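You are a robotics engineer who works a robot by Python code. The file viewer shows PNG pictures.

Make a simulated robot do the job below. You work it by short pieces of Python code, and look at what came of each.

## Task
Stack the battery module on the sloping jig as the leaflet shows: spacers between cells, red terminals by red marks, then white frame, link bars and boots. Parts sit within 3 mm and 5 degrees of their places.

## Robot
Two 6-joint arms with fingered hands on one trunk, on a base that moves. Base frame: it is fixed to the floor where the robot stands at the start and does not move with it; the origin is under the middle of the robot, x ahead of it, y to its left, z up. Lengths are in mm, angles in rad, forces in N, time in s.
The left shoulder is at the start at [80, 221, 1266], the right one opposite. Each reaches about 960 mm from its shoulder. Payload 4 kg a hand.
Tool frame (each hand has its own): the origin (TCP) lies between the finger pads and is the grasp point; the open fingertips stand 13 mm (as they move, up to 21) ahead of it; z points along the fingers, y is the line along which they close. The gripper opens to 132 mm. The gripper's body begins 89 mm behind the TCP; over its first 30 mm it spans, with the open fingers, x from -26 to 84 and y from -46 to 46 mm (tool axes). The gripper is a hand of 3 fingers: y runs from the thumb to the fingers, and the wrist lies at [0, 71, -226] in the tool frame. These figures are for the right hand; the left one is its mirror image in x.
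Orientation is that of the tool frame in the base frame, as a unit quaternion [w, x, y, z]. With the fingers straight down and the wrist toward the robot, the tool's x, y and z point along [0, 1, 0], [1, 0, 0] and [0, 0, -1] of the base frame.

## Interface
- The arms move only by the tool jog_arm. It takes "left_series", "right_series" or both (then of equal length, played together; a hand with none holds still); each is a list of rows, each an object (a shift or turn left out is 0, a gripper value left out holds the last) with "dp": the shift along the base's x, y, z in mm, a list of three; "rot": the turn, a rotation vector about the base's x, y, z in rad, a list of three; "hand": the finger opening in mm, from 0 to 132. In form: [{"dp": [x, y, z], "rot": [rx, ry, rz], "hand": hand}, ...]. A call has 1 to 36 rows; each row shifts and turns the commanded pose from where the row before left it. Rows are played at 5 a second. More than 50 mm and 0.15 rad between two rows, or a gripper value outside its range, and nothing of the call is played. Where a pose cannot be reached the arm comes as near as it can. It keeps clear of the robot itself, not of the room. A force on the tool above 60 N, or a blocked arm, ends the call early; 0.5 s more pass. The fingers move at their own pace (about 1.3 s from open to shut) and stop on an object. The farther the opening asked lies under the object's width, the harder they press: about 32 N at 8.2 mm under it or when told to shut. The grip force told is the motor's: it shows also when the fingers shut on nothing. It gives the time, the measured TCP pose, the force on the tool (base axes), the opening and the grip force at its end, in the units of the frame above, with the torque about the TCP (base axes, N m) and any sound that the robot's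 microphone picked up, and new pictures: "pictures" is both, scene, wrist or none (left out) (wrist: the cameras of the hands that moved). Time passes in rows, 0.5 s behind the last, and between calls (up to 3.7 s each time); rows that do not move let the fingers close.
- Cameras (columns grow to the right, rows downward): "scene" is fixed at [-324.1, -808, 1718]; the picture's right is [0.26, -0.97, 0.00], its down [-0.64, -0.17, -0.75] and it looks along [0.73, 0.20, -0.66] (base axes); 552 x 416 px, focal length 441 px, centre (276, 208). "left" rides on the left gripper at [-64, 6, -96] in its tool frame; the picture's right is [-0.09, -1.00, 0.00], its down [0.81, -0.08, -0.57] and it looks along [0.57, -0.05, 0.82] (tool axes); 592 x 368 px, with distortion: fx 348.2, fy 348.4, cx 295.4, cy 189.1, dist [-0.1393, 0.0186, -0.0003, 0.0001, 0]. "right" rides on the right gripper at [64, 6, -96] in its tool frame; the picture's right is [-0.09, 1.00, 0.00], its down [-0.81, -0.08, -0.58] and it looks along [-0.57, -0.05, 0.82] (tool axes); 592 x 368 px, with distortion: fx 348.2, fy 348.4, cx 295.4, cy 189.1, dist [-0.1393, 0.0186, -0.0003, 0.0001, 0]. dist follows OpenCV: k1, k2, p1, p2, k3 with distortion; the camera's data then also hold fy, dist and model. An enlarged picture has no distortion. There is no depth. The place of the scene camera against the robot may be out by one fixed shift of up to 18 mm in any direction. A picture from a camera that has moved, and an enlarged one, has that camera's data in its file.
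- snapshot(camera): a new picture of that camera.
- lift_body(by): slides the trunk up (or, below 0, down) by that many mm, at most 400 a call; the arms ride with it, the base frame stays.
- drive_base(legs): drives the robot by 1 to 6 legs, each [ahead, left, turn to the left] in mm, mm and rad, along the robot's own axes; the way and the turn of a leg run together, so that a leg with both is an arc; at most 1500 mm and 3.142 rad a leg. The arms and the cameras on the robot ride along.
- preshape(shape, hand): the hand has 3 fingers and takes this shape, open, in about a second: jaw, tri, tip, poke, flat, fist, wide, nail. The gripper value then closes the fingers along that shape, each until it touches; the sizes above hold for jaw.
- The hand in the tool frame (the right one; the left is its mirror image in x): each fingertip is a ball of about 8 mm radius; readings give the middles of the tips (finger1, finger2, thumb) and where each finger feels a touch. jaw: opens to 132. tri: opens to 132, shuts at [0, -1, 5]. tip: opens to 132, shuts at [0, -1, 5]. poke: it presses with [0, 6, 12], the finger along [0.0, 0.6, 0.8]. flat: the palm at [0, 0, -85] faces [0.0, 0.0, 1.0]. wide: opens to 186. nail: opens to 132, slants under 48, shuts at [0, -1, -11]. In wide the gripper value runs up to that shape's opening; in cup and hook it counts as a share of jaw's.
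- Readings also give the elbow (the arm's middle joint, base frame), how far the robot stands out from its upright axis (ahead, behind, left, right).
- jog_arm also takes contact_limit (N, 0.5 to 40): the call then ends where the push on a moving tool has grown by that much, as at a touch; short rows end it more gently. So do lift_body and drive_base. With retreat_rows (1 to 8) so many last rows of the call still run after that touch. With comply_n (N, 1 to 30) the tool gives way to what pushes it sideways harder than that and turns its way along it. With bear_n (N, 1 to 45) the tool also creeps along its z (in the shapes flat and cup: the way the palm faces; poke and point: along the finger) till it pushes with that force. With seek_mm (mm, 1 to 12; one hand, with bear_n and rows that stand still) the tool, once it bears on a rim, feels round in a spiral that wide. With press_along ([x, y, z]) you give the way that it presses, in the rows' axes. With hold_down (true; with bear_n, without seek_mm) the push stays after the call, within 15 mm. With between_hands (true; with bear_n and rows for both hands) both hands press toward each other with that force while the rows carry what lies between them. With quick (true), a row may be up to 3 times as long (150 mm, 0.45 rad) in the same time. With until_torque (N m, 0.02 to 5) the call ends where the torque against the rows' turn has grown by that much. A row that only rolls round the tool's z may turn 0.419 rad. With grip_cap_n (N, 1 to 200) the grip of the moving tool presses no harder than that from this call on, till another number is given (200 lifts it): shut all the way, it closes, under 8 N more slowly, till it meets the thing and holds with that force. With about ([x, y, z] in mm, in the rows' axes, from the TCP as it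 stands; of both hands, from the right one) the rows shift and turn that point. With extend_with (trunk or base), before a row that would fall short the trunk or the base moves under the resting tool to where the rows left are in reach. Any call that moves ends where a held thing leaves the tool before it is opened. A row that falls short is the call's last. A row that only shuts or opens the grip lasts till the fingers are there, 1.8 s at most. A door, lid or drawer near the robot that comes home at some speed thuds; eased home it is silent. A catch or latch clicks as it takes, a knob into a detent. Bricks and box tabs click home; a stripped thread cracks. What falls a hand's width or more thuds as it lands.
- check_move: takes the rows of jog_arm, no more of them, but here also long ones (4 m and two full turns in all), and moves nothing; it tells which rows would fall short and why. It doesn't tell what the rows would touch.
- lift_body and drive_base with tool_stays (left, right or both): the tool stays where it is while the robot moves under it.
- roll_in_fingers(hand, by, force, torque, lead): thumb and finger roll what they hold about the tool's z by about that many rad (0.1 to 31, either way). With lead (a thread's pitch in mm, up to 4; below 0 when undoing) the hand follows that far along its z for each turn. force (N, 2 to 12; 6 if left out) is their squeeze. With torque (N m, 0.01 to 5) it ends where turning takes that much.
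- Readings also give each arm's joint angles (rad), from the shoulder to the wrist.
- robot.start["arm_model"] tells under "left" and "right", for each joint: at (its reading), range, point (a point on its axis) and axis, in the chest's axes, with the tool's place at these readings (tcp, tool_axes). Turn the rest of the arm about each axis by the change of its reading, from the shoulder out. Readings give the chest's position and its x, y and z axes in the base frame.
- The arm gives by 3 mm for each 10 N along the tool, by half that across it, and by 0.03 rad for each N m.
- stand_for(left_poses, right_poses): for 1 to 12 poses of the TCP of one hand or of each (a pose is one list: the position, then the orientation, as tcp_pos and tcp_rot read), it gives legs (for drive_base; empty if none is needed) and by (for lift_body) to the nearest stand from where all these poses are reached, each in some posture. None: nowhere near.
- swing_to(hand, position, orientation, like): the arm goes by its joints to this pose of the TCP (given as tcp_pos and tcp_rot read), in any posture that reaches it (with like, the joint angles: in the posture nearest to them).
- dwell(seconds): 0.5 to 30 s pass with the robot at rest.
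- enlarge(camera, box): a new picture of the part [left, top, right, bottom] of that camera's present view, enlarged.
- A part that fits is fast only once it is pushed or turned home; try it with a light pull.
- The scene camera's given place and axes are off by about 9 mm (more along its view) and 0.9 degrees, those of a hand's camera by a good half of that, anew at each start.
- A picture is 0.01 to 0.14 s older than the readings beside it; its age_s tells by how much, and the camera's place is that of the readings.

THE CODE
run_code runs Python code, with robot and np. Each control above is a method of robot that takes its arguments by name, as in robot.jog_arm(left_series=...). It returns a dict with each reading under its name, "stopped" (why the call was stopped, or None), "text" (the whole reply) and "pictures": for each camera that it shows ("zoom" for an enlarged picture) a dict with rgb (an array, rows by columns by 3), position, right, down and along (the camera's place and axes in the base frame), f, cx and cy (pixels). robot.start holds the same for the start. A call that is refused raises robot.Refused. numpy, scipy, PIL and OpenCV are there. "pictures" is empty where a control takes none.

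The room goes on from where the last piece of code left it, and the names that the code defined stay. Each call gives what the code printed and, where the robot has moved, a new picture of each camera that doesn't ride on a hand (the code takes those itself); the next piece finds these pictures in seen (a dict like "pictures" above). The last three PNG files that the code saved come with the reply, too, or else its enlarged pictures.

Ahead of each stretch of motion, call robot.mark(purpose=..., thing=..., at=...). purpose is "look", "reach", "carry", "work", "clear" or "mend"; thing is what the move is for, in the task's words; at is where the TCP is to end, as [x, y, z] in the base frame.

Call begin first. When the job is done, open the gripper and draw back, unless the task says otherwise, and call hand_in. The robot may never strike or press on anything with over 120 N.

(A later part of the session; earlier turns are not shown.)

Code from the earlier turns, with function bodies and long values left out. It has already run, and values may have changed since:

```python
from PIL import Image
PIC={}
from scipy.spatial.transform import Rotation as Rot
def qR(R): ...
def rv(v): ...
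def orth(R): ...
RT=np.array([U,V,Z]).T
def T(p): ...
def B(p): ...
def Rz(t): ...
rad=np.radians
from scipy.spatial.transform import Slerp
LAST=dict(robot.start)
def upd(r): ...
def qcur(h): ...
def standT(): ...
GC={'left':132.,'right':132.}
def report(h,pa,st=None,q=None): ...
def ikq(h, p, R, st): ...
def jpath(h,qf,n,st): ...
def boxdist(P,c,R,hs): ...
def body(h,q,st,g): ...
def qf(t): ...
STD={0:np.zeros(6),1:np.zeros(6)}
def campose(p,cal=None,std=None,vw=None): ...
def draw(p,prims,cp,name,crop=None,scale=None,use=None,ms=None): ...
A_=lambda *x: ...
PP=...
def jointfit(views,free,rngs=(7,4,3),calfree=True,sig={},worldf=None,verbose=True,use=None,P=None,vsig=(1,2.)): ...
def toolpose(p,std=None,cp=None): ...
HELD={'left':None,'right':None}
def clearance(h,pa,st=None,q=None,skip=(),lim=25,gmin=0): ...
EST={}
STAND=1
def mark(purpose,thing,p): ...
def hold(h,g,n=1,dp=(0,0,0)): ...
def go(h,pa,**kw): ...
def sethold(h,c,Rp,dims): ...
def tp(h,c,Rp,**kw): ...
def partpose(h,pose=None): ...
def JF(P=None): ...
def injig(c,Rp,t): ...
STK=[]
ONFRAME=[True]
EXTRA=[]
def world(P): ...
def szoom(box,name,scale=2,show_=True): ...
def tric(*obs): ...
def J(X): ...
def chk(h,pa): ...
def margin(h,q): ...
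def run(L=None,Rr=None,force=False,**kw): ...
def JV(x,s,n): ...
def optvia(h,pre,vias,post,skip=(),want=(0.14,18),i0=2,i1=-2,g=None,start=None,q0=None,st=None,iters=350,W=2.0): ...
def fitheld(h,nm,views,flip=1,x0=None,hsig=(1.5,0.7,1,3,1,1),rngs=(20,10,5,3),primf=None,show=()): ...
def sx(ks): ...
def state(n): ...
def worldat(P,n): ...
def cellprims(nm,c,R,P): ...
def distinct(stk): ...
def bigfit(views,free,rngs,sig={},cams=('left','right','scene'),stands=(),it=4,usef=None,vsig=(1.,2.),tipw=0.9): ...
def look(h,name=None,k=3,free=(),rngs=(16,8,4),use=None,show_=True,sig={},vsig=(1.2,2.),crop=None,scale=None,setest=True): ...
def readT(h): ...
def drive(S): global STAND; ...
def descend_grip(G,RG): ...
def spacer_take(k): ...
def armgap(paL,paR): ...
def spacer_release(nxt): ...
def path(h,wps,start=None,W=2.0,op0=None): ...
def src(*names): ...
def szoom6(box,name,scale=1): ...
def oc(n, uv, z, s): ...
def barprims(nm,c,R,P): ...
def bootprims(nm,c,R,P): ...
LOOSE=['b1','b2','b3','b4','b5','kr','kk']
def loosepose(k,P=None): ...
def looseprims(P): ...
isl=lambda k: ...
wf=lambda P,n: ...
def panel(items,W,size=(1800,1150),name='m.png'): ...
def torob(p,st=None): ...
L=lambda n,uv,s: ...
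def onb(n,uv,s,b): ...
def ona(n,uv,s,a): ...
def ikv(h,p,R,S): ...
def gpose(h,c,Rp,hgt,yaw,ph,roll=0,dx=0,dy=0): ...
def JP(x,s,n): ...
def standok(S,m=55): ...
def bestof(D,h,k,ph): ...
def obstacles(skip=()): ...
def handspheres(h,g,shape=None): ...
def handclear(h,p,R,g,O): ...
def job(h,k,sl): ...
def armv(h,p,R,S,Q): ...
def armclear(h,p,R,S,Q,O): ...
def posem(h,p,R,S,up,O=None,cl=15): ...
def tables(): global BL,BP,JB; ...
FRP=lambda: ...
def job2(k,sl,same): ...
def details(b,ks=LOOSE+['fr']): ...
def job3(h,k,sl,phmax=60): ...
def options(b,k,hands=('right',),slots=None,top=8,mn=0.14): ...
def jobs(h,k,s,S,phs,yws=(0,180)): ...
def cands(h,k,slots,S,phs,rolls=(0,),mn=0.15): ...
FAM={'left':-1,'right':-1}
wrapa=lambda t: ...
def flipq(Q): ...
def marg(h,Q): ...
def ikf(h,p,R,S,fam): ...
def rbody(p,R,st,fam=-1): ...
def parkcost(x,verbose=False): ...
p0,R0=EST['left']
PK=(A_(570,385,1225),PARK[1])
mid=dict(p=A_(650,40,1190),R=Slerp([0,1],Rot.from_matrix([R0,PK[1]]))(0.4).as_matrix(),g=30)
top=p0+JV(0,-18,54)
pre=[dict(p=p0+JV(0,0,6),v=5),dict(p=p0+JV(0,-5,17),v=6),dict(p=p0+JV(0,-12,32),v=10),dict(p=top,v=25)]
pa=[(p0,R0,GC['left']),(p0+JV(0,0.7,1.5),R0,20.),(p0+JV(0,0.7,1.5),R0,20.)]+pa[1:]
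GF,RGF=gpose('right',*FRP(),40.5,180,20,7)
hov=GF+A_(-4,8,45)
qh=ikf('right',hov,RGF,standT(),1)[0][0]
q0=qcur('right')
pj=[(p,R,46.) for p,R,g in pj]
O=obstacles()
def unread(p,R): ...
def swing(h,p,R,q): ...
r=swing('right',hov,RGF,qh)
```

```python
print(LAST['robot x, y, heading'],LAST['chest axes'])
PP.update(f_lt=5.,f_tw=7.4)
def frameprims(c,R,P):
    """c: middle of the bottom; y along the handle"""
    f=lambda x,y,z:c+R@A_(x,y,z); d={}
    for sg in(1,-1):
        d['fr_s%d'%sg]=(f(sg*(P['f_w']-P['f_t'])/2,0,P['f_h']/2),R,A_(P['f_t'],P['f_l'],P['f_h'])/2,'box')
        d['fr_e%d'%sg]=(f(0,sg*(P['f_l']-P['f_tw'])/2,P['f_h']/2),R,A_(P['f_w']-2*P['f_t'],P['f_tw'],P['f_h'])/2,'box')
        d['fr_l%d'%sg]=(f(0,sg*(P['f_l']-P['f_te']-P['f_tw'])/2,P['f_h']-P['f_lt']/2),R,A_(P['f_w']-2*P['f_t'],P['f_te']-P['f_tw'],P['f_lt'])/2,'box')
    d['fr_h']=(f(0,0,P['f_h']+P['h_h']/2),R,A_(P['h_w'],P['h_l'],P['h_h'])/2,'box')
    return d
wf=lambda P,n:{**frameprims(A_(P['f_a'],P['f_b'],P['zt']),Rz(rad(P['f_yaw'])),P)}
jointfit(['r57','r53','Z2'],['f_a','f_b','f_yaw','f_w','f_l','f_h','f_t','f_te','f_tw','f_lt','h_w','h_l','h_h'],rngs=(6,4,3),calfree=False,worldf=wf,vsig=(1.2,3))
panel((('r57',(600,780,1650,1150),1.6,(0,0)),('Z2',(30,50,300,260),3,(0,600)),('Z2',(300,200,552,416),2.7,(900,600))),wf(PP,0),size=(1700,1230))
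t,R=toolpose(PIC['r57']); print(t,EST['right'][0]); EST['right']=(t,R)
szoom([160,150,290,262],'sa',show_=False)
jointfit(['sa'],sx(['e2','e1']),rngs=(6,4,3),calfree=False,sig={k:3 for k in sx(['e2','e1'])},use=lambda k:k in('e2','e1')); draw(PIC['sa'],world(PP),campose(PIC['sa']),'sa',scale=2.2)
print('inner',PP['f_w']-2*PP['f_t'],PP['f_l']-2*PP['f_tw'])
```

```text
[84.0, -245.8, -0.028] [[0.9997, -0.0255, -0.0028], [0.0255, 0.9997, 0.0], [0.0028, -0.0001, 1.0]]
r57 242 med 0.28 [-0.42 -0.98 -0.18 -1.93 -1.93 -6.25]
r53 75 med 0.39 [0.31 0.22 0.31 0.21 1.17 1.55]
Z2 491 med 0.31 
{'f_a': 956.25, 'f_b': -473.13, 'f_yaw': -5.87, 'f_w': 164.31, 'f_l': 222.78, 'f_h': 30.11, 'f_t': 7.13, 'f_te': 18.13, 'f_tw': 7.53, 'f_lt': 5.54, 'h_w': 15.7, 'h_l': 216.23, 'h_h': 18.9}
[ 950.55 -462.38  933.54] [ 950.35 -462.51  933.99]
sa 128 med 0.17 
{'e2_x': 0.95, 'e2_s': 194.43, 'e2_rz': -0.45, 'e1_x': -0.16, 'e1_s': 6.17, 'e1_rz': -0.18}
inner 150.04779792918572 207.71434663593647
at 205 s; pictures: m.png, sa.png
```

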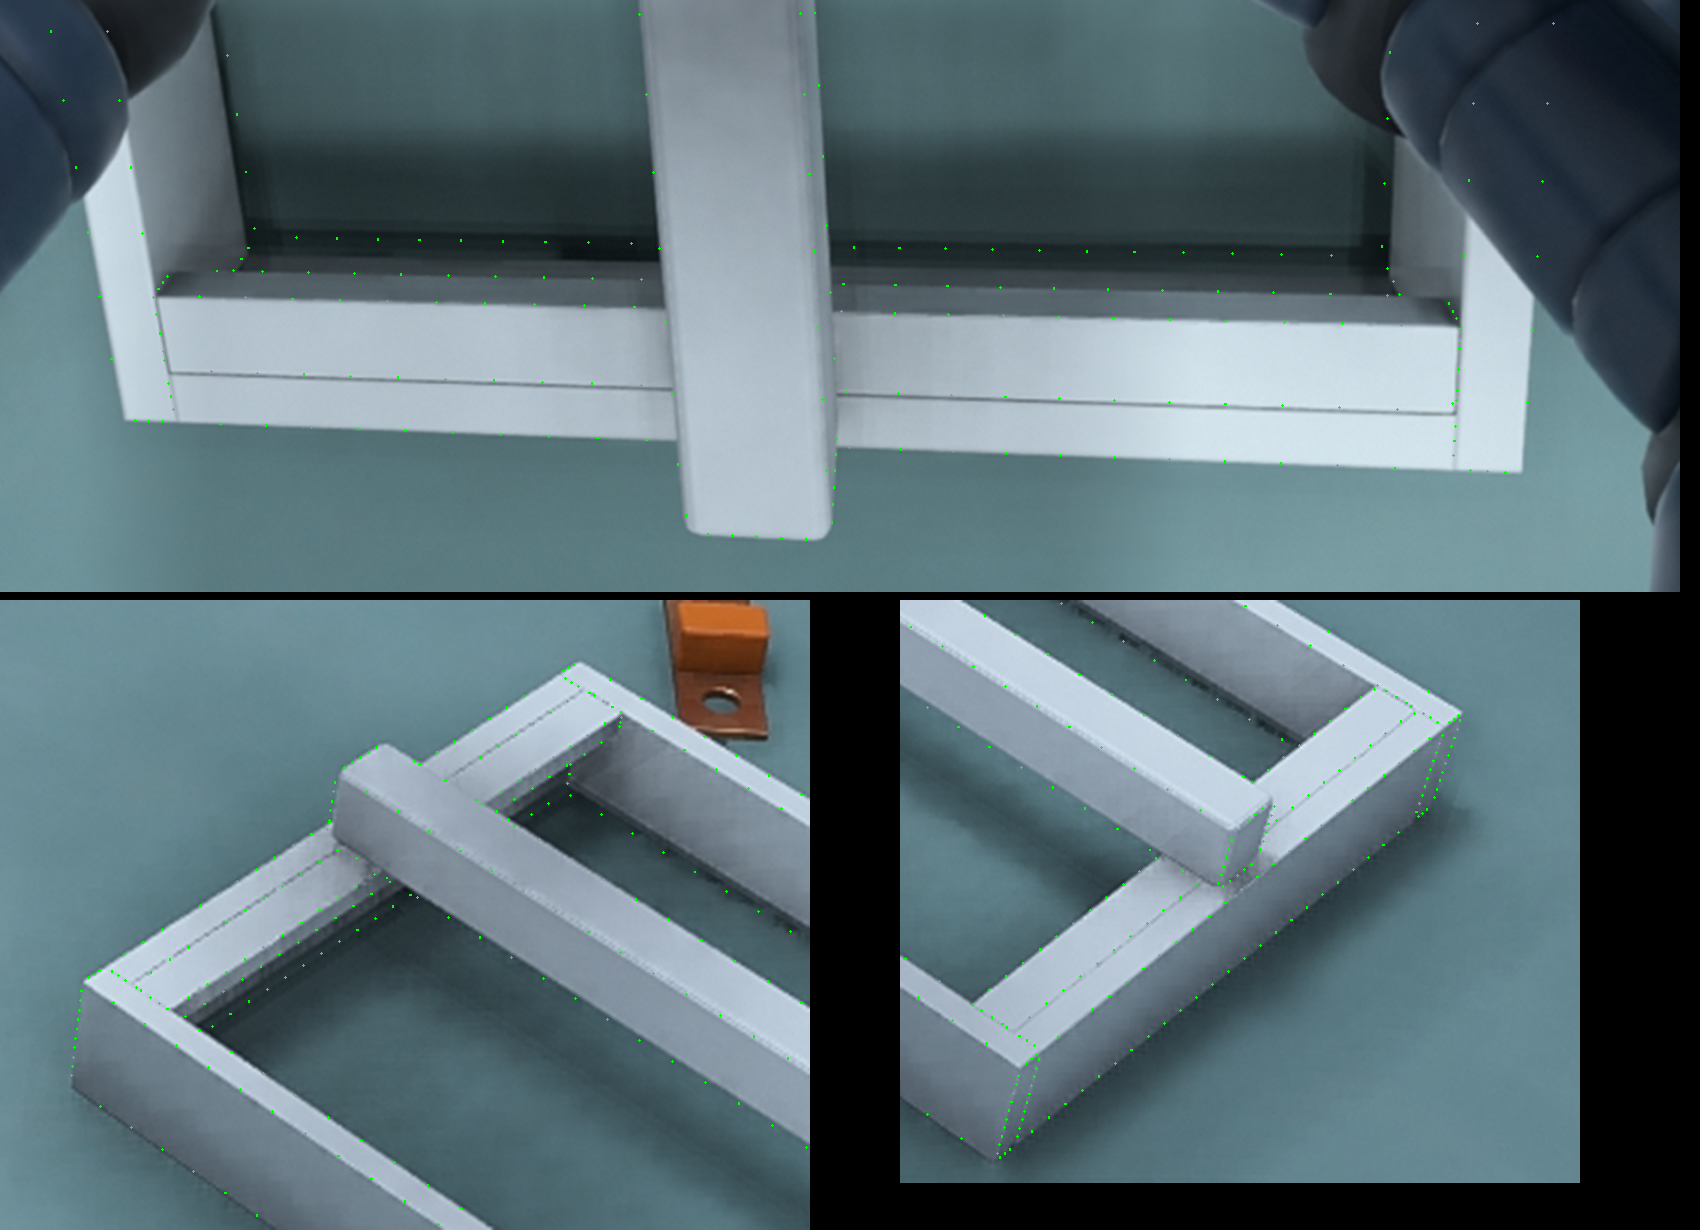

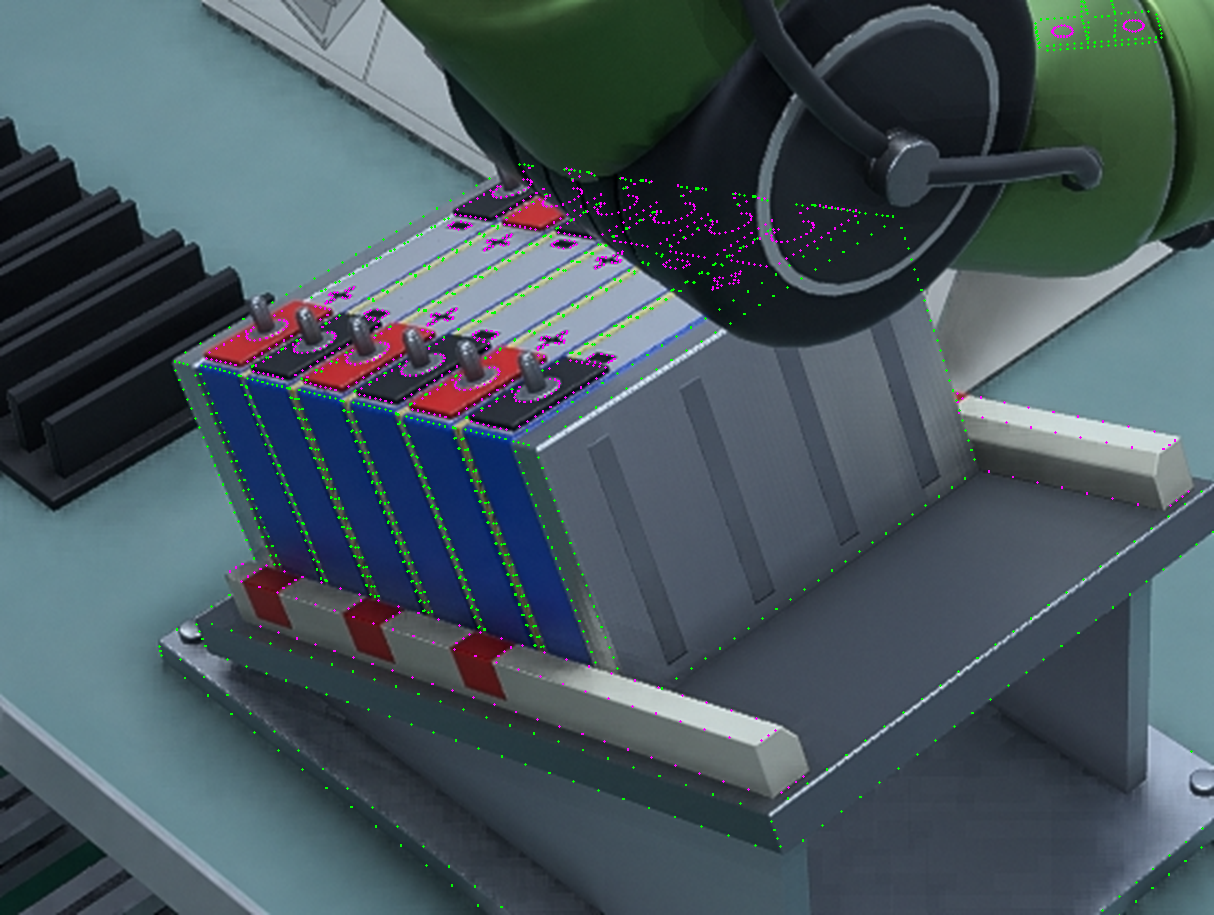

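```python
PP.update(e2_s=197.3,e2_x=0.5,e2_rz=0.,e1_s=6.95,e1_x=-0.2,e1_rz=0.)
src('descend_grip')
GF,RGF=gpose('right',*FRP(),40.5,180,20,7)
pa=path('right',[dict(p=GF+A_(-1,2,12),R=RGF,v=16,g=32),dict(p=GF,v=7,g=28)],W=1.2,start=EST['right'])
report('right',pa); clearance('right',pa)
pa=pa+[(GF,RGF,0.)]
r=go('right',pa)
print(LAST['right_fingertips'])
```

```text
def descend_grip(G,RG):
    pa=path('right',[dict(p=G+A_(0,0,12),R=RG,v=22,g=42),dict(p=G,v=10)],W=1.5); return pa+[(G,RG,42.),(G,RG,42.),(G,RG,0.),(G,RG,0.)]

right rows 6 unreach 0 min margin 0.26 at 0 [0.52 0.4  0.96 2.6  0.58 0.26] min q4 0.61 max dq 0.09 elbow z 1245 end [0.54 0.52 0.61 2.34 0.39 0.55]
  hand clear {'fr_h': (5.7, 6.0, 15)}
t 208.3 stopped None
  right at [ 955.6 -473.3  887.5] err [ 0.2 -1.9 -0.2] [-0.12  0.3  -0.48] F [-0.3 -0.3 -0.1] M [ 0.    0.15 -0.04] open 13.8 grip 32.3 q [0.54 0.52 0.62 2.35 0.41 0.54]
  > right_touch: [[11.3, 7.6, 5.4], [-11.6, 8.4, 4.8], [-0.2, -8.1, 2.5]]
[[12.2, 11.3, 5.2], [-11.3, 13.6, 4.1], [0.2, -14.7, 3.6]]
at 208 s; pictures: scene
```

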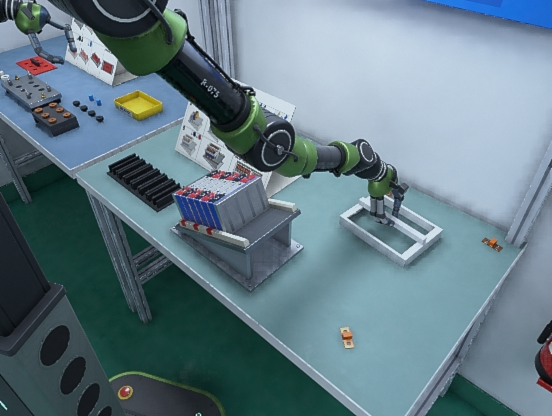

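```python
_ikq=ikq
def ikq(h,p,R,st):
    q=_ikq(h,p,R,st)
    return q if q is None or FAM[h]<0 else flipq(q)
def evalpath(h,pa,O,hp,st,q0,i0=0,i1=None,g=None):
    mm=9;cl=99;q=q0
    fine=[]
    for a,b in zip(pa[:-1],pa[1:]): fine+=[a,((a[0]+b[0])/2,orth(a[1]+b[1]),a[2])]
    fine.append(pa[-1])
    for i,(p,R,gg) in enumerate(fine):
        x=ikq(h,p,R,st)
        if x is None: mm=min(mm,-0.5); continue
        q=x+2*np.pi*np.round((q-x)/2/np.pi); mm=min(mm,margin(h,q),(q[2]-0.3)*0.6,abs(q[4])-0.12)
    pts=[]
    for p,R,gg in fine[2*i0:(None if i1 is None else 2*i1)]:
        c,r=handspheres(h,g if g is not None else gg); P=np.c_[c@R.T+p,r]
        pts.append(P if hp is None else np.vstack([P,np.c_[hp@R.T+p,np.zeros(len(hp))]]))
    pts=np.vstack(pts)
    for o in O: cl=min(cl,(boxdist(pts[:,:3],*o)-pts[:,3]).min())
    return mm,cl
FAM['right']=1
FD=(PP['f_w'],PP['f_l'],PP['f_h']+PP['h_h'])
sethold('right',*FRP(),FD); ONFRAME[0]=False
SC=102.2
def frpose(x,s,n): return JP(x,s,n)
p0,R0=EST['right']; end=tp('right',*frpose(0,SC,122),v=14)
v1=dict(p=A_(860,-400,1075),R=Slerp([0,1],Rot.from_matrix([R0,end['R']]))(0.4).as_matrix())
v2=tp('right',*frpose(25,SC+45,160))
pa=optvia('right',[dict(p=p0+A_(0,0,12),v=10),dict(p=p0+A_(-8,0,50),v=28)],[v1,v2],[tp('right',*frpose(0,SC+2,134),v=25),end],want=(0.19,25),i0=5,i1=-4,iters=200,start=EST['right'])
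report('right',pa); clearance('right',pa,lim=40); print(chk('right',pa),armgap(hold('left',30),pa)); paR=pa
for x in pa: print(x[0].round(),end=' ')
```

```text
opt (np.float64(0.18490730215153015), np.float64(26.30550503761622)) [[ 14.  11.  17.   3.   6.  -1.]
 [ 31. -29.  33.   6.   1.   0.]]
right rows 22 unreach 0 min margin 0.20 at 6 [0.44 0.26 1.41 2.67 0.94 0.1 ] min q4 0.61 max dq 0.19 elbow z 1205 end [-0.67  0.14  1.6   2.08  1.76  0.63]
  hand clear {'table': (27.0, 0.0, 15)}
  part clear {'e1': (33.6, 22.0), 'c3': (33.1, 22.0), 'c3_tr': (32.3, 22.0), 'c3_sr': (30.4, 22.0), 'c3_tk': (32.1, 22.0), 'c3_sk': (29.9, 22.0), 's1': (33.0, 22.0), 'c5': (33.1, 22.0), 'c5_tr': (32.4, 22.0), 'c5_sr': (30.7, 22.0), 'c5_tk': (32.0, 22.0), 'c5_sk': (29.6, 22.0), 's2': (33.0, 22.0), 'c4': (33.2, 22.0), 'c4_tr': (32.2, 22.0), 'c4_sr': (30.0, 22.0), 'c4_tk': (32.3, 22.0), 'c4_sk': (30.3, 22.0), 's3': (33.1, 22.0), 'c1': (33.2, 22.0), 'c1_tr': (32.1, 22.0), 'c1_sr': (29.9, 22.0), 'c1_tk': (32.3, 22.0), 'c1_sk': (30.4, 22.0), 's4': (33.0, 22.0), 'c6': (33.1, 22.0), 'c6_tr': (32.1, 22.0), 'c6_sr': (29.7, 22.0), 'c6_tk': (32.4, 22.0), 'c6_sk': (30.6, 22.0), 's5': (33.1, 22.0), 'c2': (33.2, 22.0), 'c2_tr': (32.2, 22.0), 'c2_sr': (26.0, 12.0), 'c2_tk': (32.3, 22.0), 'c2_sk': (30.3, 22.0), 'e2': (31.5, 11.0), 'b3': (28.7, 0.0), 'table': (0.0, 0.0)}
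every row is in reach 207
[ 955. -473.  888.] [ 955. -473.  890.] [ 955. -473.  900.] [ 951. -472.  921.] [ 941. -464.  950.] [ 926. -448.  983.] [ 910. -430. 1016.] [ 894. -412. 1049.] [ 877. -392. 1079.] [ 856. -366. 1097.] [ 832. -334. 1106.] [ 808. -302. 1115.] [ 784. -270. 1123.] [ 760. -238. 1132.] [ 735. -206. 1140.] [ 712. -175. 1147.] [ 693. -151. 1145.] [ 679. -135. 1131.] [ 666. -122. 1115.] [ 654. -109. 1099.] [ 644.  -99. 1083.] [ 640.  -96. 1073.] [ 640.  -96. 1069.]
at 208 s; pictures: scene
```

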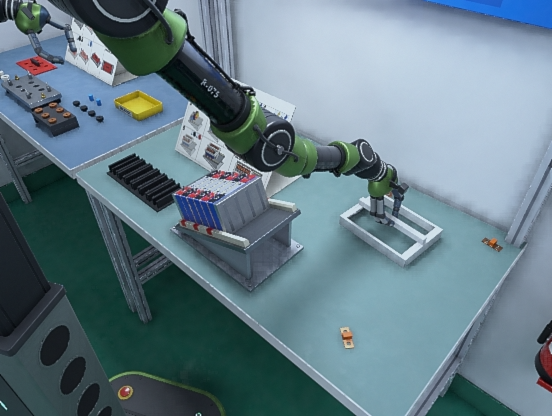

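```python
e2_=tp('right',*frpose(0,SC,104)); pa=paR[:-2]+[(paR[-2][0]*0.5+paR[-1][0]*0.5+JV(0,0,-3),e2_['R'],0.),(e2_['p']+JV(0,0,8),e2_['R'],0.),(e2_['p']+JV(0,0,2),e2_['R'],0.),(e2_['p'],e2_['R'],0.)]
print([injig(*partpose('right',x),0) for x in pa[-7:]])
mark('carry','white frame',pa[-1][0]); r=go('right',pa)
n=look('right',show_=False); szoom([160,125,300,255],'sa',show_=False)
fitheld('right','fr',[n,'sa'],primf=frameprims,hsig=(1.5,1.5,1.5,2,2,1),rngs=(20,12,6,4,3),show=[n,'sa'])
```

```text
['x 25.95 s_up 140.55 n 155.92 rot [2.88 0.42 0.2 ]', 'x 13.66 s_up 123.33 n 145.52 rot [1.52 0.22 0.1 ]', 'x 4.04 s_up 109.37 n 134.46 rot [0.45 0.07 0.03]', 'x 0.05 s_up 102.57 n 120.80 rot [-0. -0.  0.]', 'x 0.00 s_up 102.20 n 112.00 rot [-0. -0.  0.]', 'x 0.00 s_up 102.20 n 106.00 rot [-0. -0.  0.]', 'x 0.00 s_up 102.20 n 104.00 rot [-0. -0.  0.]']
t 214.2 stopped None
  right at [ 641.8 -101.9 1051.8] err [ 1.8  0.9 -0.3] [-0.   -0.08 -0.47] F [ 0.8  0.4 -2.8] M [ 0.02  0.07 -0.01] open 13.4 grip 32.0 q [-0.66  0.12  1.58  2.08  1.74  0.67]
  > right_touch: [[11.7, 6.9, 5.6], [-12.0, 7.9, 4.7], [-0.6, -7.2, 2.6]]
r58 241 med 0.72 [-0.13 -1.18 -1.25 -1.26  1.67  0.93]
{}
r58 tool seen [ 641.  -103.  1053.3] vs est [-0.1 -0.8  1.4] [ 0.14  0.1  -0.53]
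fit [(58, 0.95), (262, 0.82)] [-1.16 -0.62  0.44  0.37 -1.48  1.6 ]
x 2.87 s_up 214.49 n 104.47 rot [ 0.51 -1.2   1.14]
at 214 s; pictures: scene, r58.png, sa.png
```

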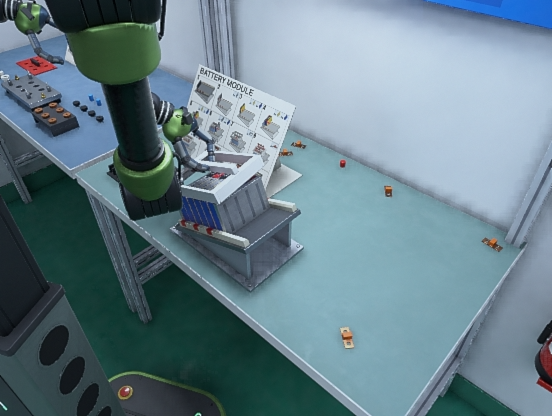

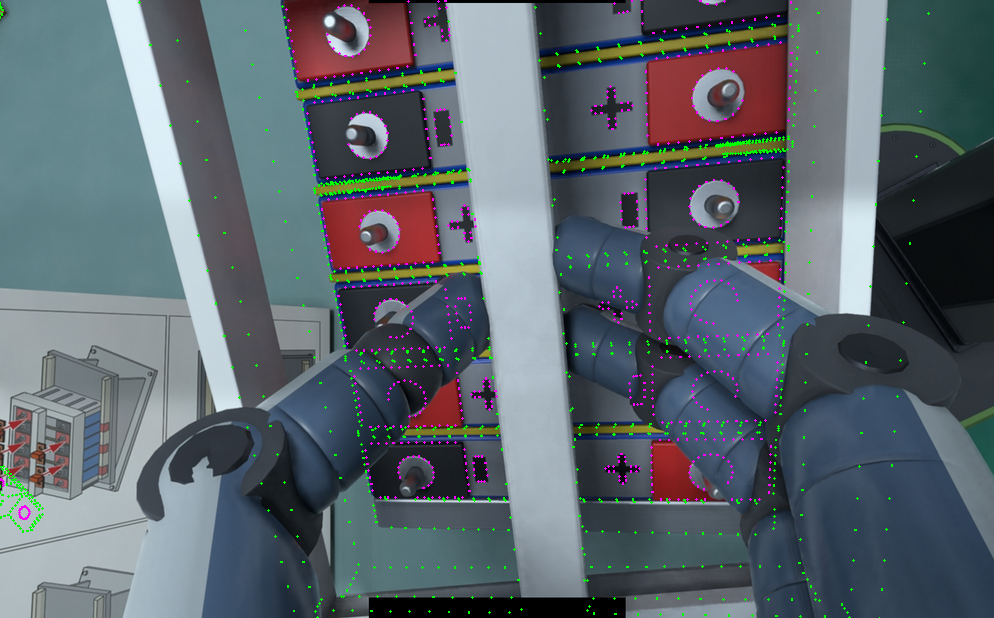

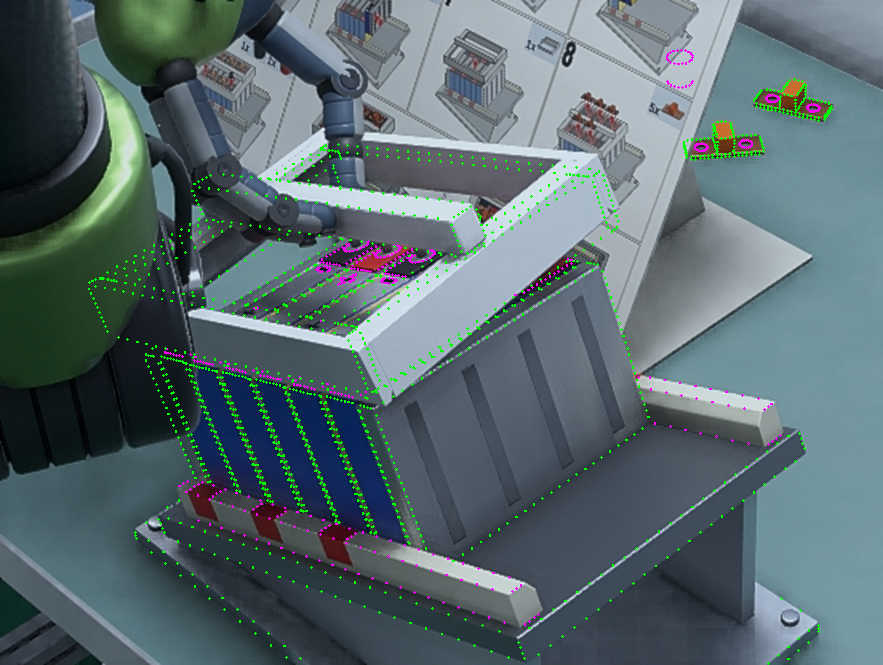

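```python
fitheld('right','fr',[n,'sa'],primf=frameprims,x0=(0,0,0,0,-5.5,-0.5),hsig=(2,2,2,2,3,1.5),rngs=(30,20,12,6,4,3),show=[n,'sa']); print(injig(*partpose('right'),0))
```

```text
fit [(78, 0.53), (395, 0.56)] [ 0.76  2.29 -0.24  0.81 -5.94  0.34]
x 8.58 s_up 211.47 n 103.07 rot [ 1.37 -7.13  1.46]
x 5.58 s_up 100.15 n 105.54 rot [ 1.37 -7.13  1.46]
at 214 s; pictures: r58.png, sa.png
```

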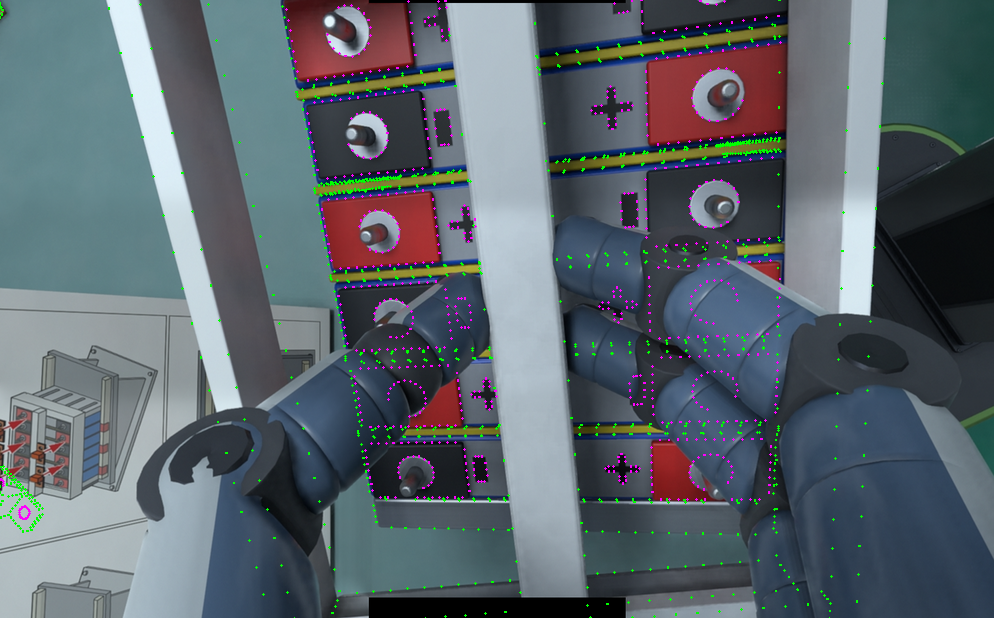

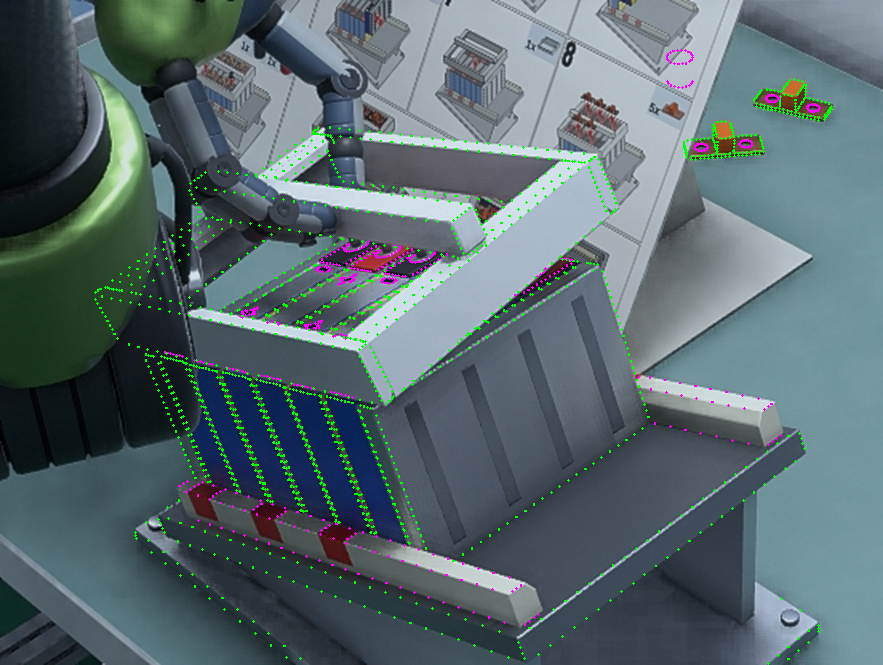

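```python
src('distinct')
def heldprims(h,primf):
    c,R=partpose(h); d=primf(c,R,PP); return lambda P:{'held_'+k:(v[0],v[1],v[2],'occ') for k,v in d.items() if v[3] in('box','occ')}
def lookh(h,primf,**kw):
    f=heldprims(h,primf); EXTRA.append(f)
    try: n=look(h,show_=False,**kw)
    finally: EXTRA.remove(f)
    return n
pa=path('right',[tp('right',*frpose(0,SC,103),v=6,w=0.045),tp('right',*frpose(0,SC,95.5),v=5)],W=1.2,start=EST['right'])
report('right',pa); print([injig(*partpose('right',x),0) for x in pa])
r=go('right',pa,contact_limit=6)
n=lookh('right',frameprims); szoom([160,135,290,255],'sa',show_=False)
fitheld('right','fr',[n,'sa'],primf=frameprims,hsig=(1.5,1.5,1.5,2,2,1),rngs=(14,8,4,3),show=[n,'sa']); print(injig(*partpose('right'),0))
```

```text
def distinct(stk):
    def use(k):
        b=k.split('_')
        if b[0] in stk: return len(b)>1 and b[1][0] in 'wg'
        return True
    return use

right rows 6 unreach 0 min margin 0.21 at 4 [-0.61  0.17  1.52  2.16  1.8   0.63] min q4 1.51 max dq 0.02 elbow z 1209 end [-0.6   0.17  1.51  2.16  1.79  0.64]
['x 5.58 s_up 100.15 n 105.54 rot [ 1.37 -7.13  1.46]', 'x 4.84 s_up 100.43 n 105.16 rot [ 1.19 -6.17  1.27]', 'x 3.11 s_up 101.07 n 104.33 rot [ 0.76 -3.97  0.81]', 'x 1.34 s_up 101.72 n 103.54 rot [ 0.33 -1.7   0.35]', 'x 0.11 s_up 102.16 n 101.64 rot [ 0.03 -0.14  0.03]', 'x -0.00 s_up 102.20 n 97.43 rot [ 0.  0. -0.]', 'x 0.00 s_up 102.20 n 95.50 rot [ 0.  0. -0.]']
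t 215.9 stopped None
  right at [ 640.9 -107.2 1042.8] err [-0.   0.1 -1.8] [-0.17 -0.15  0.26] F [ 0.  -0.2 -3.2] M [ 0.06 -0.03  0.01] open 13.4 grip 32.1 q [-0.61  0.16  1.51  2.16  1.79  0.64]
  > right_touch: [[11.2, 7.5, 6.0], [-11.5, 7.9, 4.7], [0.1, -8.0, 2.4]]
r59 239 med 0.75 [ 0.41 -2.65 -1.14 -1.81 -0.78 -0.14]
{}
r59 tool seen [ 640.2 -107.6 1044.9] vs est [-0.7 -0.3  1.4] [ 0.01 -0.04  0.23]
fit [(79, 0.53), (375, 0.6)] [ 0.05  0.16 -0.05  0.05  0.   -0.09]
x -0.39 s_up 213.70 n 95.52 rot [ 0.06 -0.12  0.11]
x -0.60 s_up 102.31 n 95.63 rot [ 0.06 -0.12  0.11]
at 216 s; pictures: scene, r59.png, sa.png
```

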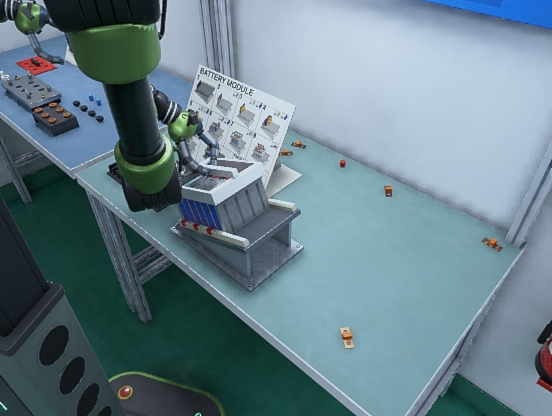

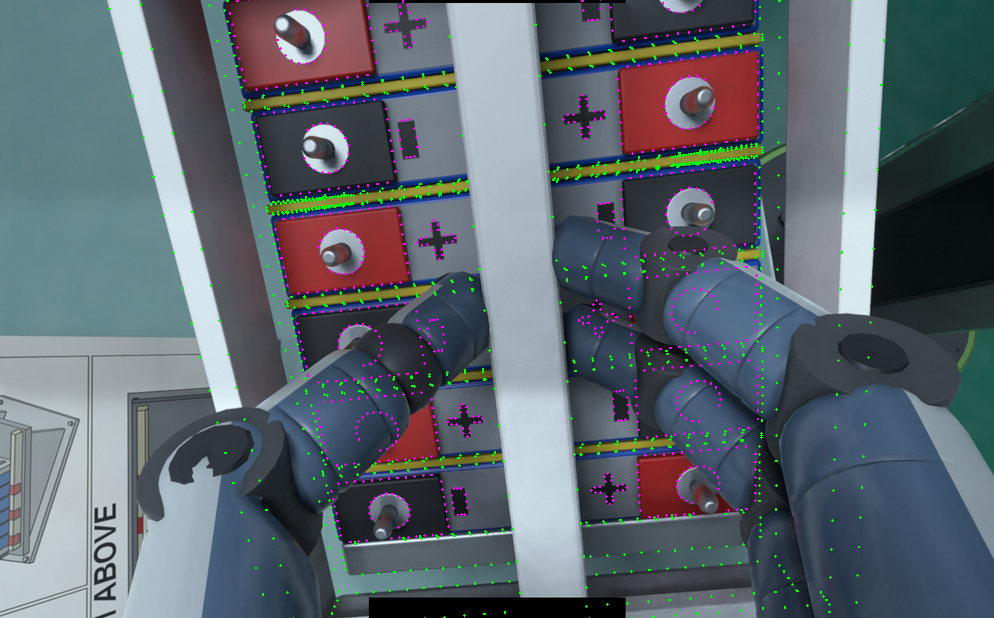

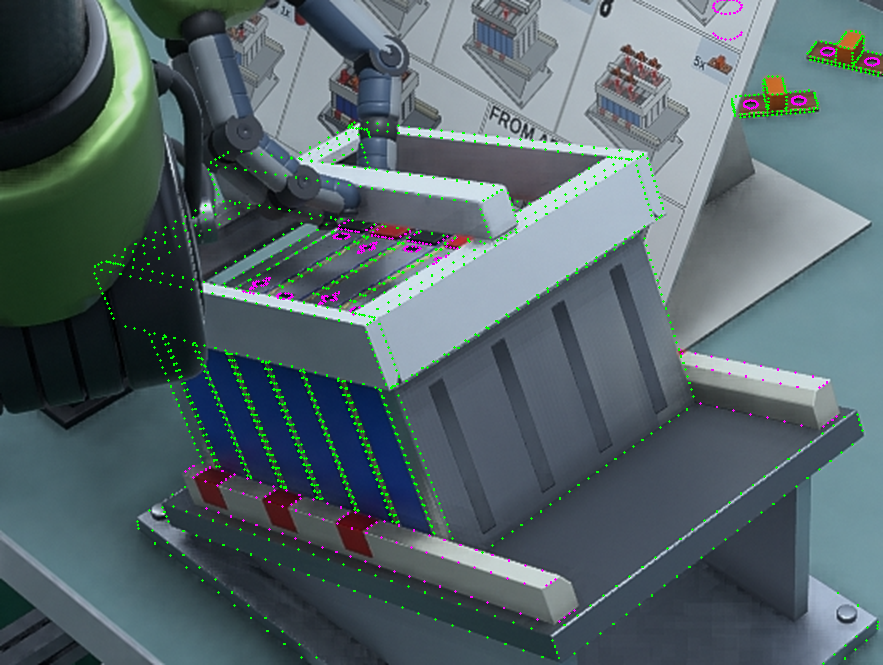

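```python
pa=path('right',[tp('right',*frpose(-0.1,SC,89),v=5),tp('right',*frpose(-0.1,SC,70),v=5),tp('right',*frpose(-0.1,SC,63.5),v=3)],W=1.0,start=EST['right'])
report('right',pa)
mark('carry','white frame',pa[-1][0]); r=go('right',pa,contact_limit=7)
n=lookh('right',frameprims); szoom([160,135,290,255],'sa',show_=False)
fitheld('right','fr',[n,'sa'],primf=frameprims,hsig=(1.5,1.5,1.5,2,2,1),rngs=(14,8,4,3),show=[n,'sa']); print(injig(*partpose('right'),0))
```

```text
right rows 9 unreach 0 min margin 0.22 at 0 [-0.61  0.16  1.51  2.16  1.79  0.64] min q4 1.45 max dq 0.01 elbow z 1211 end [-0.59  0.14  1.45  2.17  1.73  0.7 ]
t 217.9 stopped None
  right at [ 641.7 -117.3 1015.7] err [0.9 1.6 0.9] [-0.11 -0.24  0.03] F [-0.8  1.1  3.6] M [ 0.02 -0.04  0.01] open 13.4 grip 32.4 q [-0.59  0.14  1.45  2.17  1.73  0.7 ]
  > right_touch: [[11.3, 6.6, 4.0], [-12.4, 7.5, 5.4], [0.1, -9.1, 3.4]]
r60 217 med 0.72 [-0.89 -1.16 -1.45 -2.03  0.17 -0.91]
{}
r60 tool seen [ 641.6 -117.8 1017.2] vs est [0.2 0.1 1.8] [-0.04 -0.12  0.18]
fit [(69, 0.47), (347, 0.48)] [-0.03 -1.6   0.01 -0.09  0.16 -0.15]
x 0.62 s_up 215.13 n 66.31 rot [-0.13 -0.01 -0.03]
x 0.67 s_up 103.73 n 66.07 rot [-0.13 -0.01 -0.03]
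at 218 s; pictures: scene, r60.png, sa.png
```

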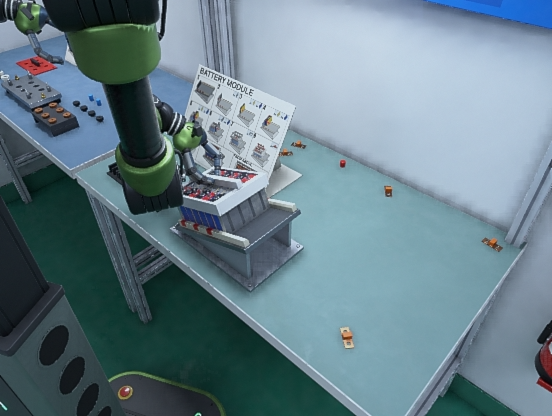

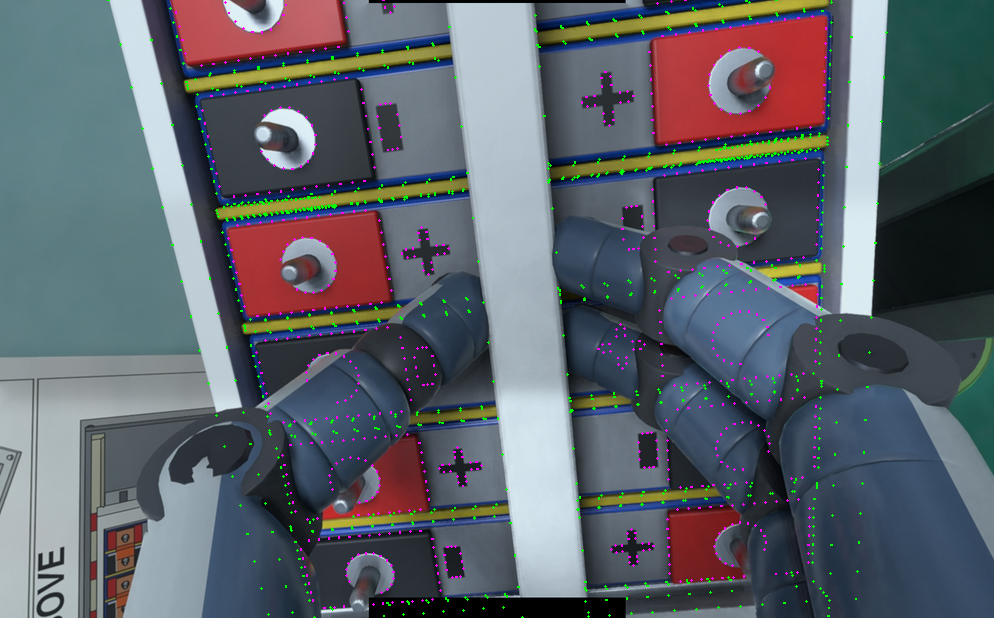

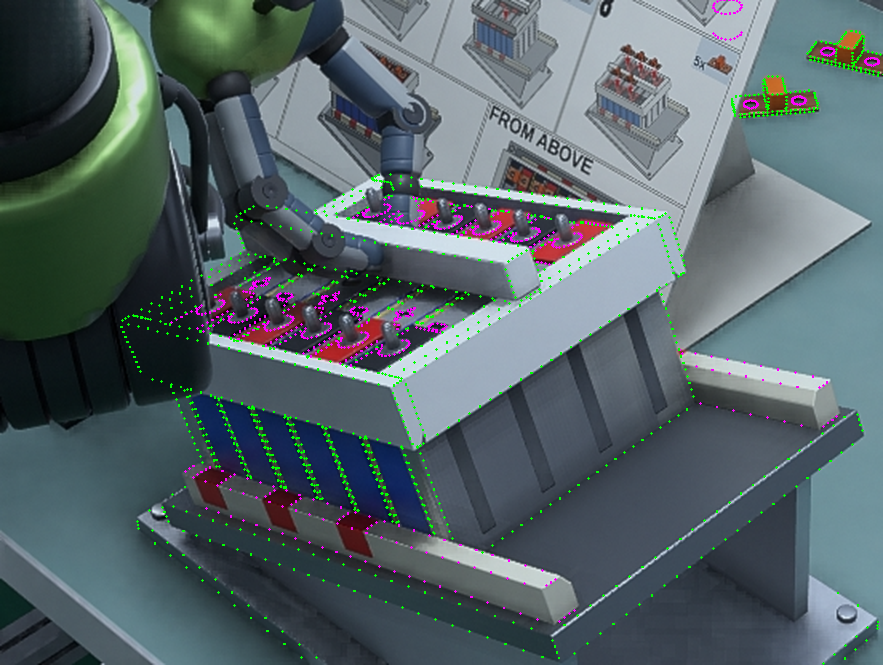

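```python
PP.update(fr_x=0.3,fr_s=102.5,fr_n=65.8,fr_rx=0.,fr_ry=0.,fr_rz=0.)
def framejig(P):
    O,RJ=JF(P); return frameprims(O+RJ@A_(P['fr_x'],-P['fr_s'],P['fr_n']),RJ@rv(rad(A_(P['fr_rx'],P['fr_ry'],P['fr_rz']))),P)
EXTRA[:]=[looseprims,framejig]; HELD['right']=None
p0,R0=EST['right']
pb,Rb=gpose('right',*loosepose('b5'),12,180,18)
Rm=Slerp([0,1],Rot.from_matrix([R0,Rb]))(0.4).as_matrix()
pa=path('right',[dict(p=p0+JV(0,0,12),v=9),dict(p=p0+JV(0,4,45),v=25),dict(p=A_(640,-290,1135),R=Rm,g=70)],W=1.5,op0=30.)
pa=[(p0,R0,GC['right']),(p0+JV(0,0,1),R0,30.),(p0+JV(0,0,1),R0,30.)]+pa[1:]
report('right',pa); clearance('right',pa)
mark('clear','white frame',pa[-1][0]); r=go('right',pa)
mark('reach','link bar',pb); r=upd(robot.preshape(shape='tip',hand='right')); print(r['time_s'],r['right_shape'],r['right_opening'],r['right_fingertips'])
n=look('right',show_=True)
```

```text
right rows 11 unreach 0 min margin 0.17 at 8 [-0.43 -0.01  1.92  2.16  1.84  0.5 ] min q4 1.45 max dq 0.15 elbow z 1200 end [-0.21 -0.13  2.17  2.2   1.81  0.4 ]
  hand clear {'c5': (18.0, 0.0, 15), 'c5_tk': (20.3, 2.0, 16), 'c5_sk': (22.2, 2.0, 20), 's2': (15.4, 0.0, 15), 'c4': (3.5, 0.0, 15), 'c4_tr': (7.5, 2.0, 15), 'c4_sr': (8.5, 2.0, 20), 'c4_tk': (10.9, 1.0, 30), 'c4_sk': (12.0, 2.0, 34), 'c4_gm': (13.2, 1.0, 30), 's3': (5.3, 0.0, 15), 'c1': (7.4, 0.0, 15), 'c1_tr': (9.9, 2.0, 30), 'c1_sr': (13.7, 2.0, 33), 'c1_tk': (11.4, 2.0, 15), 'c1_sk': (13.6, 2.0, 3), 'c1_gm': (12.7, 2.0, 0), 's4': (16.8, 0.0, 0), 'c6': (19.0, 0.0, 0), 'c6_tr': (21.8, 1.0, 0), 'fr_h': (-8.7, 0.0, 15)}
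t 222.4 stopped None
  right at [ 639.7 -289.5 1132.8] err [-0.3  0.5 -2.2] [-0.07  0.28 -0.27] F [0.4 0.2 0.2] M [-0.02 -0.03 -0.02] open 68.5 grip 0.0 q [-0.21 -0.13  2.17  2.2   1.82  0.41]
223.3 tip 131.9 [[12.4, 73.9, 5.6], [-11.5, 74.1, 5.1], [0.1, -75.4, 3.6]]
r61 373 med 0.69 [-0.06 -2.13  0.89 -1.95  0.97  0.61]
{}
r61 tool seen [ 639.1 -290.3 1132.4] vs est [-0.7 -0.6 -1.3] [-0.01  0.15 -0.21]
at 223 s; pictures: scene, r61.png
```

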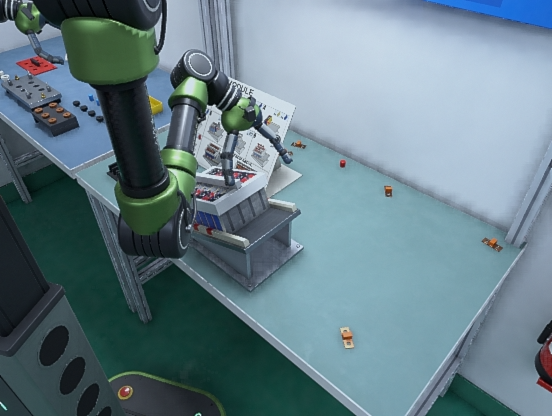

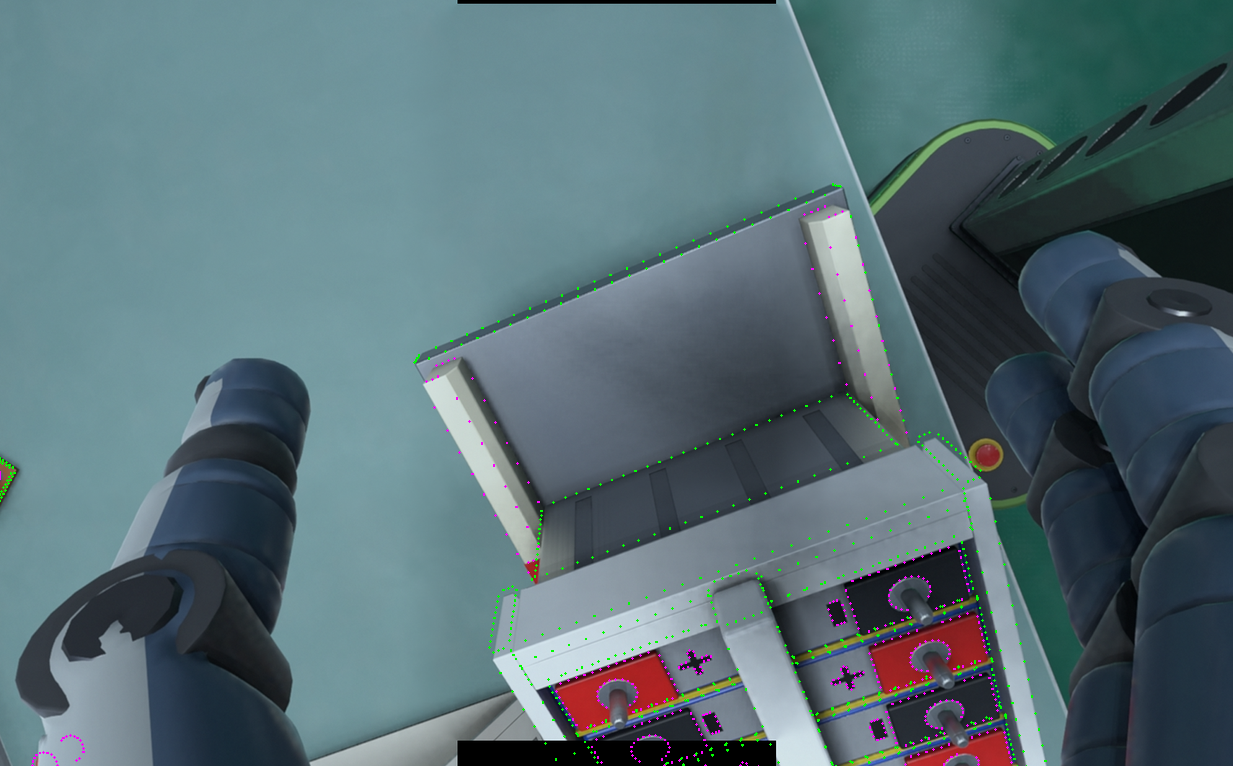

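```python
PP.update(u_h=108.,u_r=1.8)
_cellprims=cellprims
def cellprims(nm,c,R,P):
    d=_cellprims(nm,c,R,P)
    for t,sg in(('r',1),('k',-1)):
        d[nm+'_u'+t]=(c+R@A_(sg*P['w_x'],0,P['u_h']),R,A_(P['u_r'],P['u_r'],0),'disc')
        d[nm+'_s'+t]=(c+R@A_(sg*P['w_x'],0,(93+P['u_h']-1.5)/2),R,A_(2.6,2.6,(P['u_h']-1.5-93)/2),'occ')
    return d
# stud tops by triangulation (cell 5 near, cell 4 far, cell 3 far)
def tr(*obs): 
    X,e=tric(*[(n,np.array(uv)*PIC[n]['scale']/s) for n,uv,s in obs]); return J(X).round(2),e
print(tr(('r59',(705,95),0.5),('r60',(765,69),0.5),('r61',(946,678),0.62)),tr(('r59',(312,147),0.5),('r60',(265,133),0.5),('r58',(352,134),0.5)),tr(('r59',(329,263),0.5),('r60',(290,272),0.5),('r58',(367,237),0.5)))
szoom([160,135,290,255],'sa',show_=False)
jointfit(['r61','sa'],['fr_x','fr_s','fr_n','fr_rz','fr_rx','fr_ry'],rngs=(10,6,3),calfree=False,use=lambda k:distinct(STK)(k) and k[:2] not in LOOSE,sig={'fr_rx':0.5,'fr_ry':0.5})
panel((('r61',(750,620,1750,1230),1.1,(0,0)),('sa',(130,70,470,330),2.2,(1110,0))),world(PP),size=(1860,680))
Image.fromarray(PIC['r60']['rgb']).crop((1250,0,1750,550)).resize((1000,1100),Image.LANCZOS).save('a.png')
```

```text
(array([-52.98, 147.66, 103.18]), [0.0, 0.2, 0.2]) (array([ 49.56, 146.69, 108.6 ]), [0.2, 0.2, 0.2]) (array([ 54.62, 116.07,  98.63]), [1.1, 0.8, 0.4])
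r61 491 med 0.61 [ 0.15 -1.9   0.84 -1.11  0.31  1.09]
sa 821 med 0.53 
{'fr_x': 0.47, 'fr_s': 99.71, 'fr_n': 66.34, 'fr_rz': -0.11, 'fr_rx': 0.29, 'fr_ry': -0.01}
at 223 s; pictures: m.png, a.png
```

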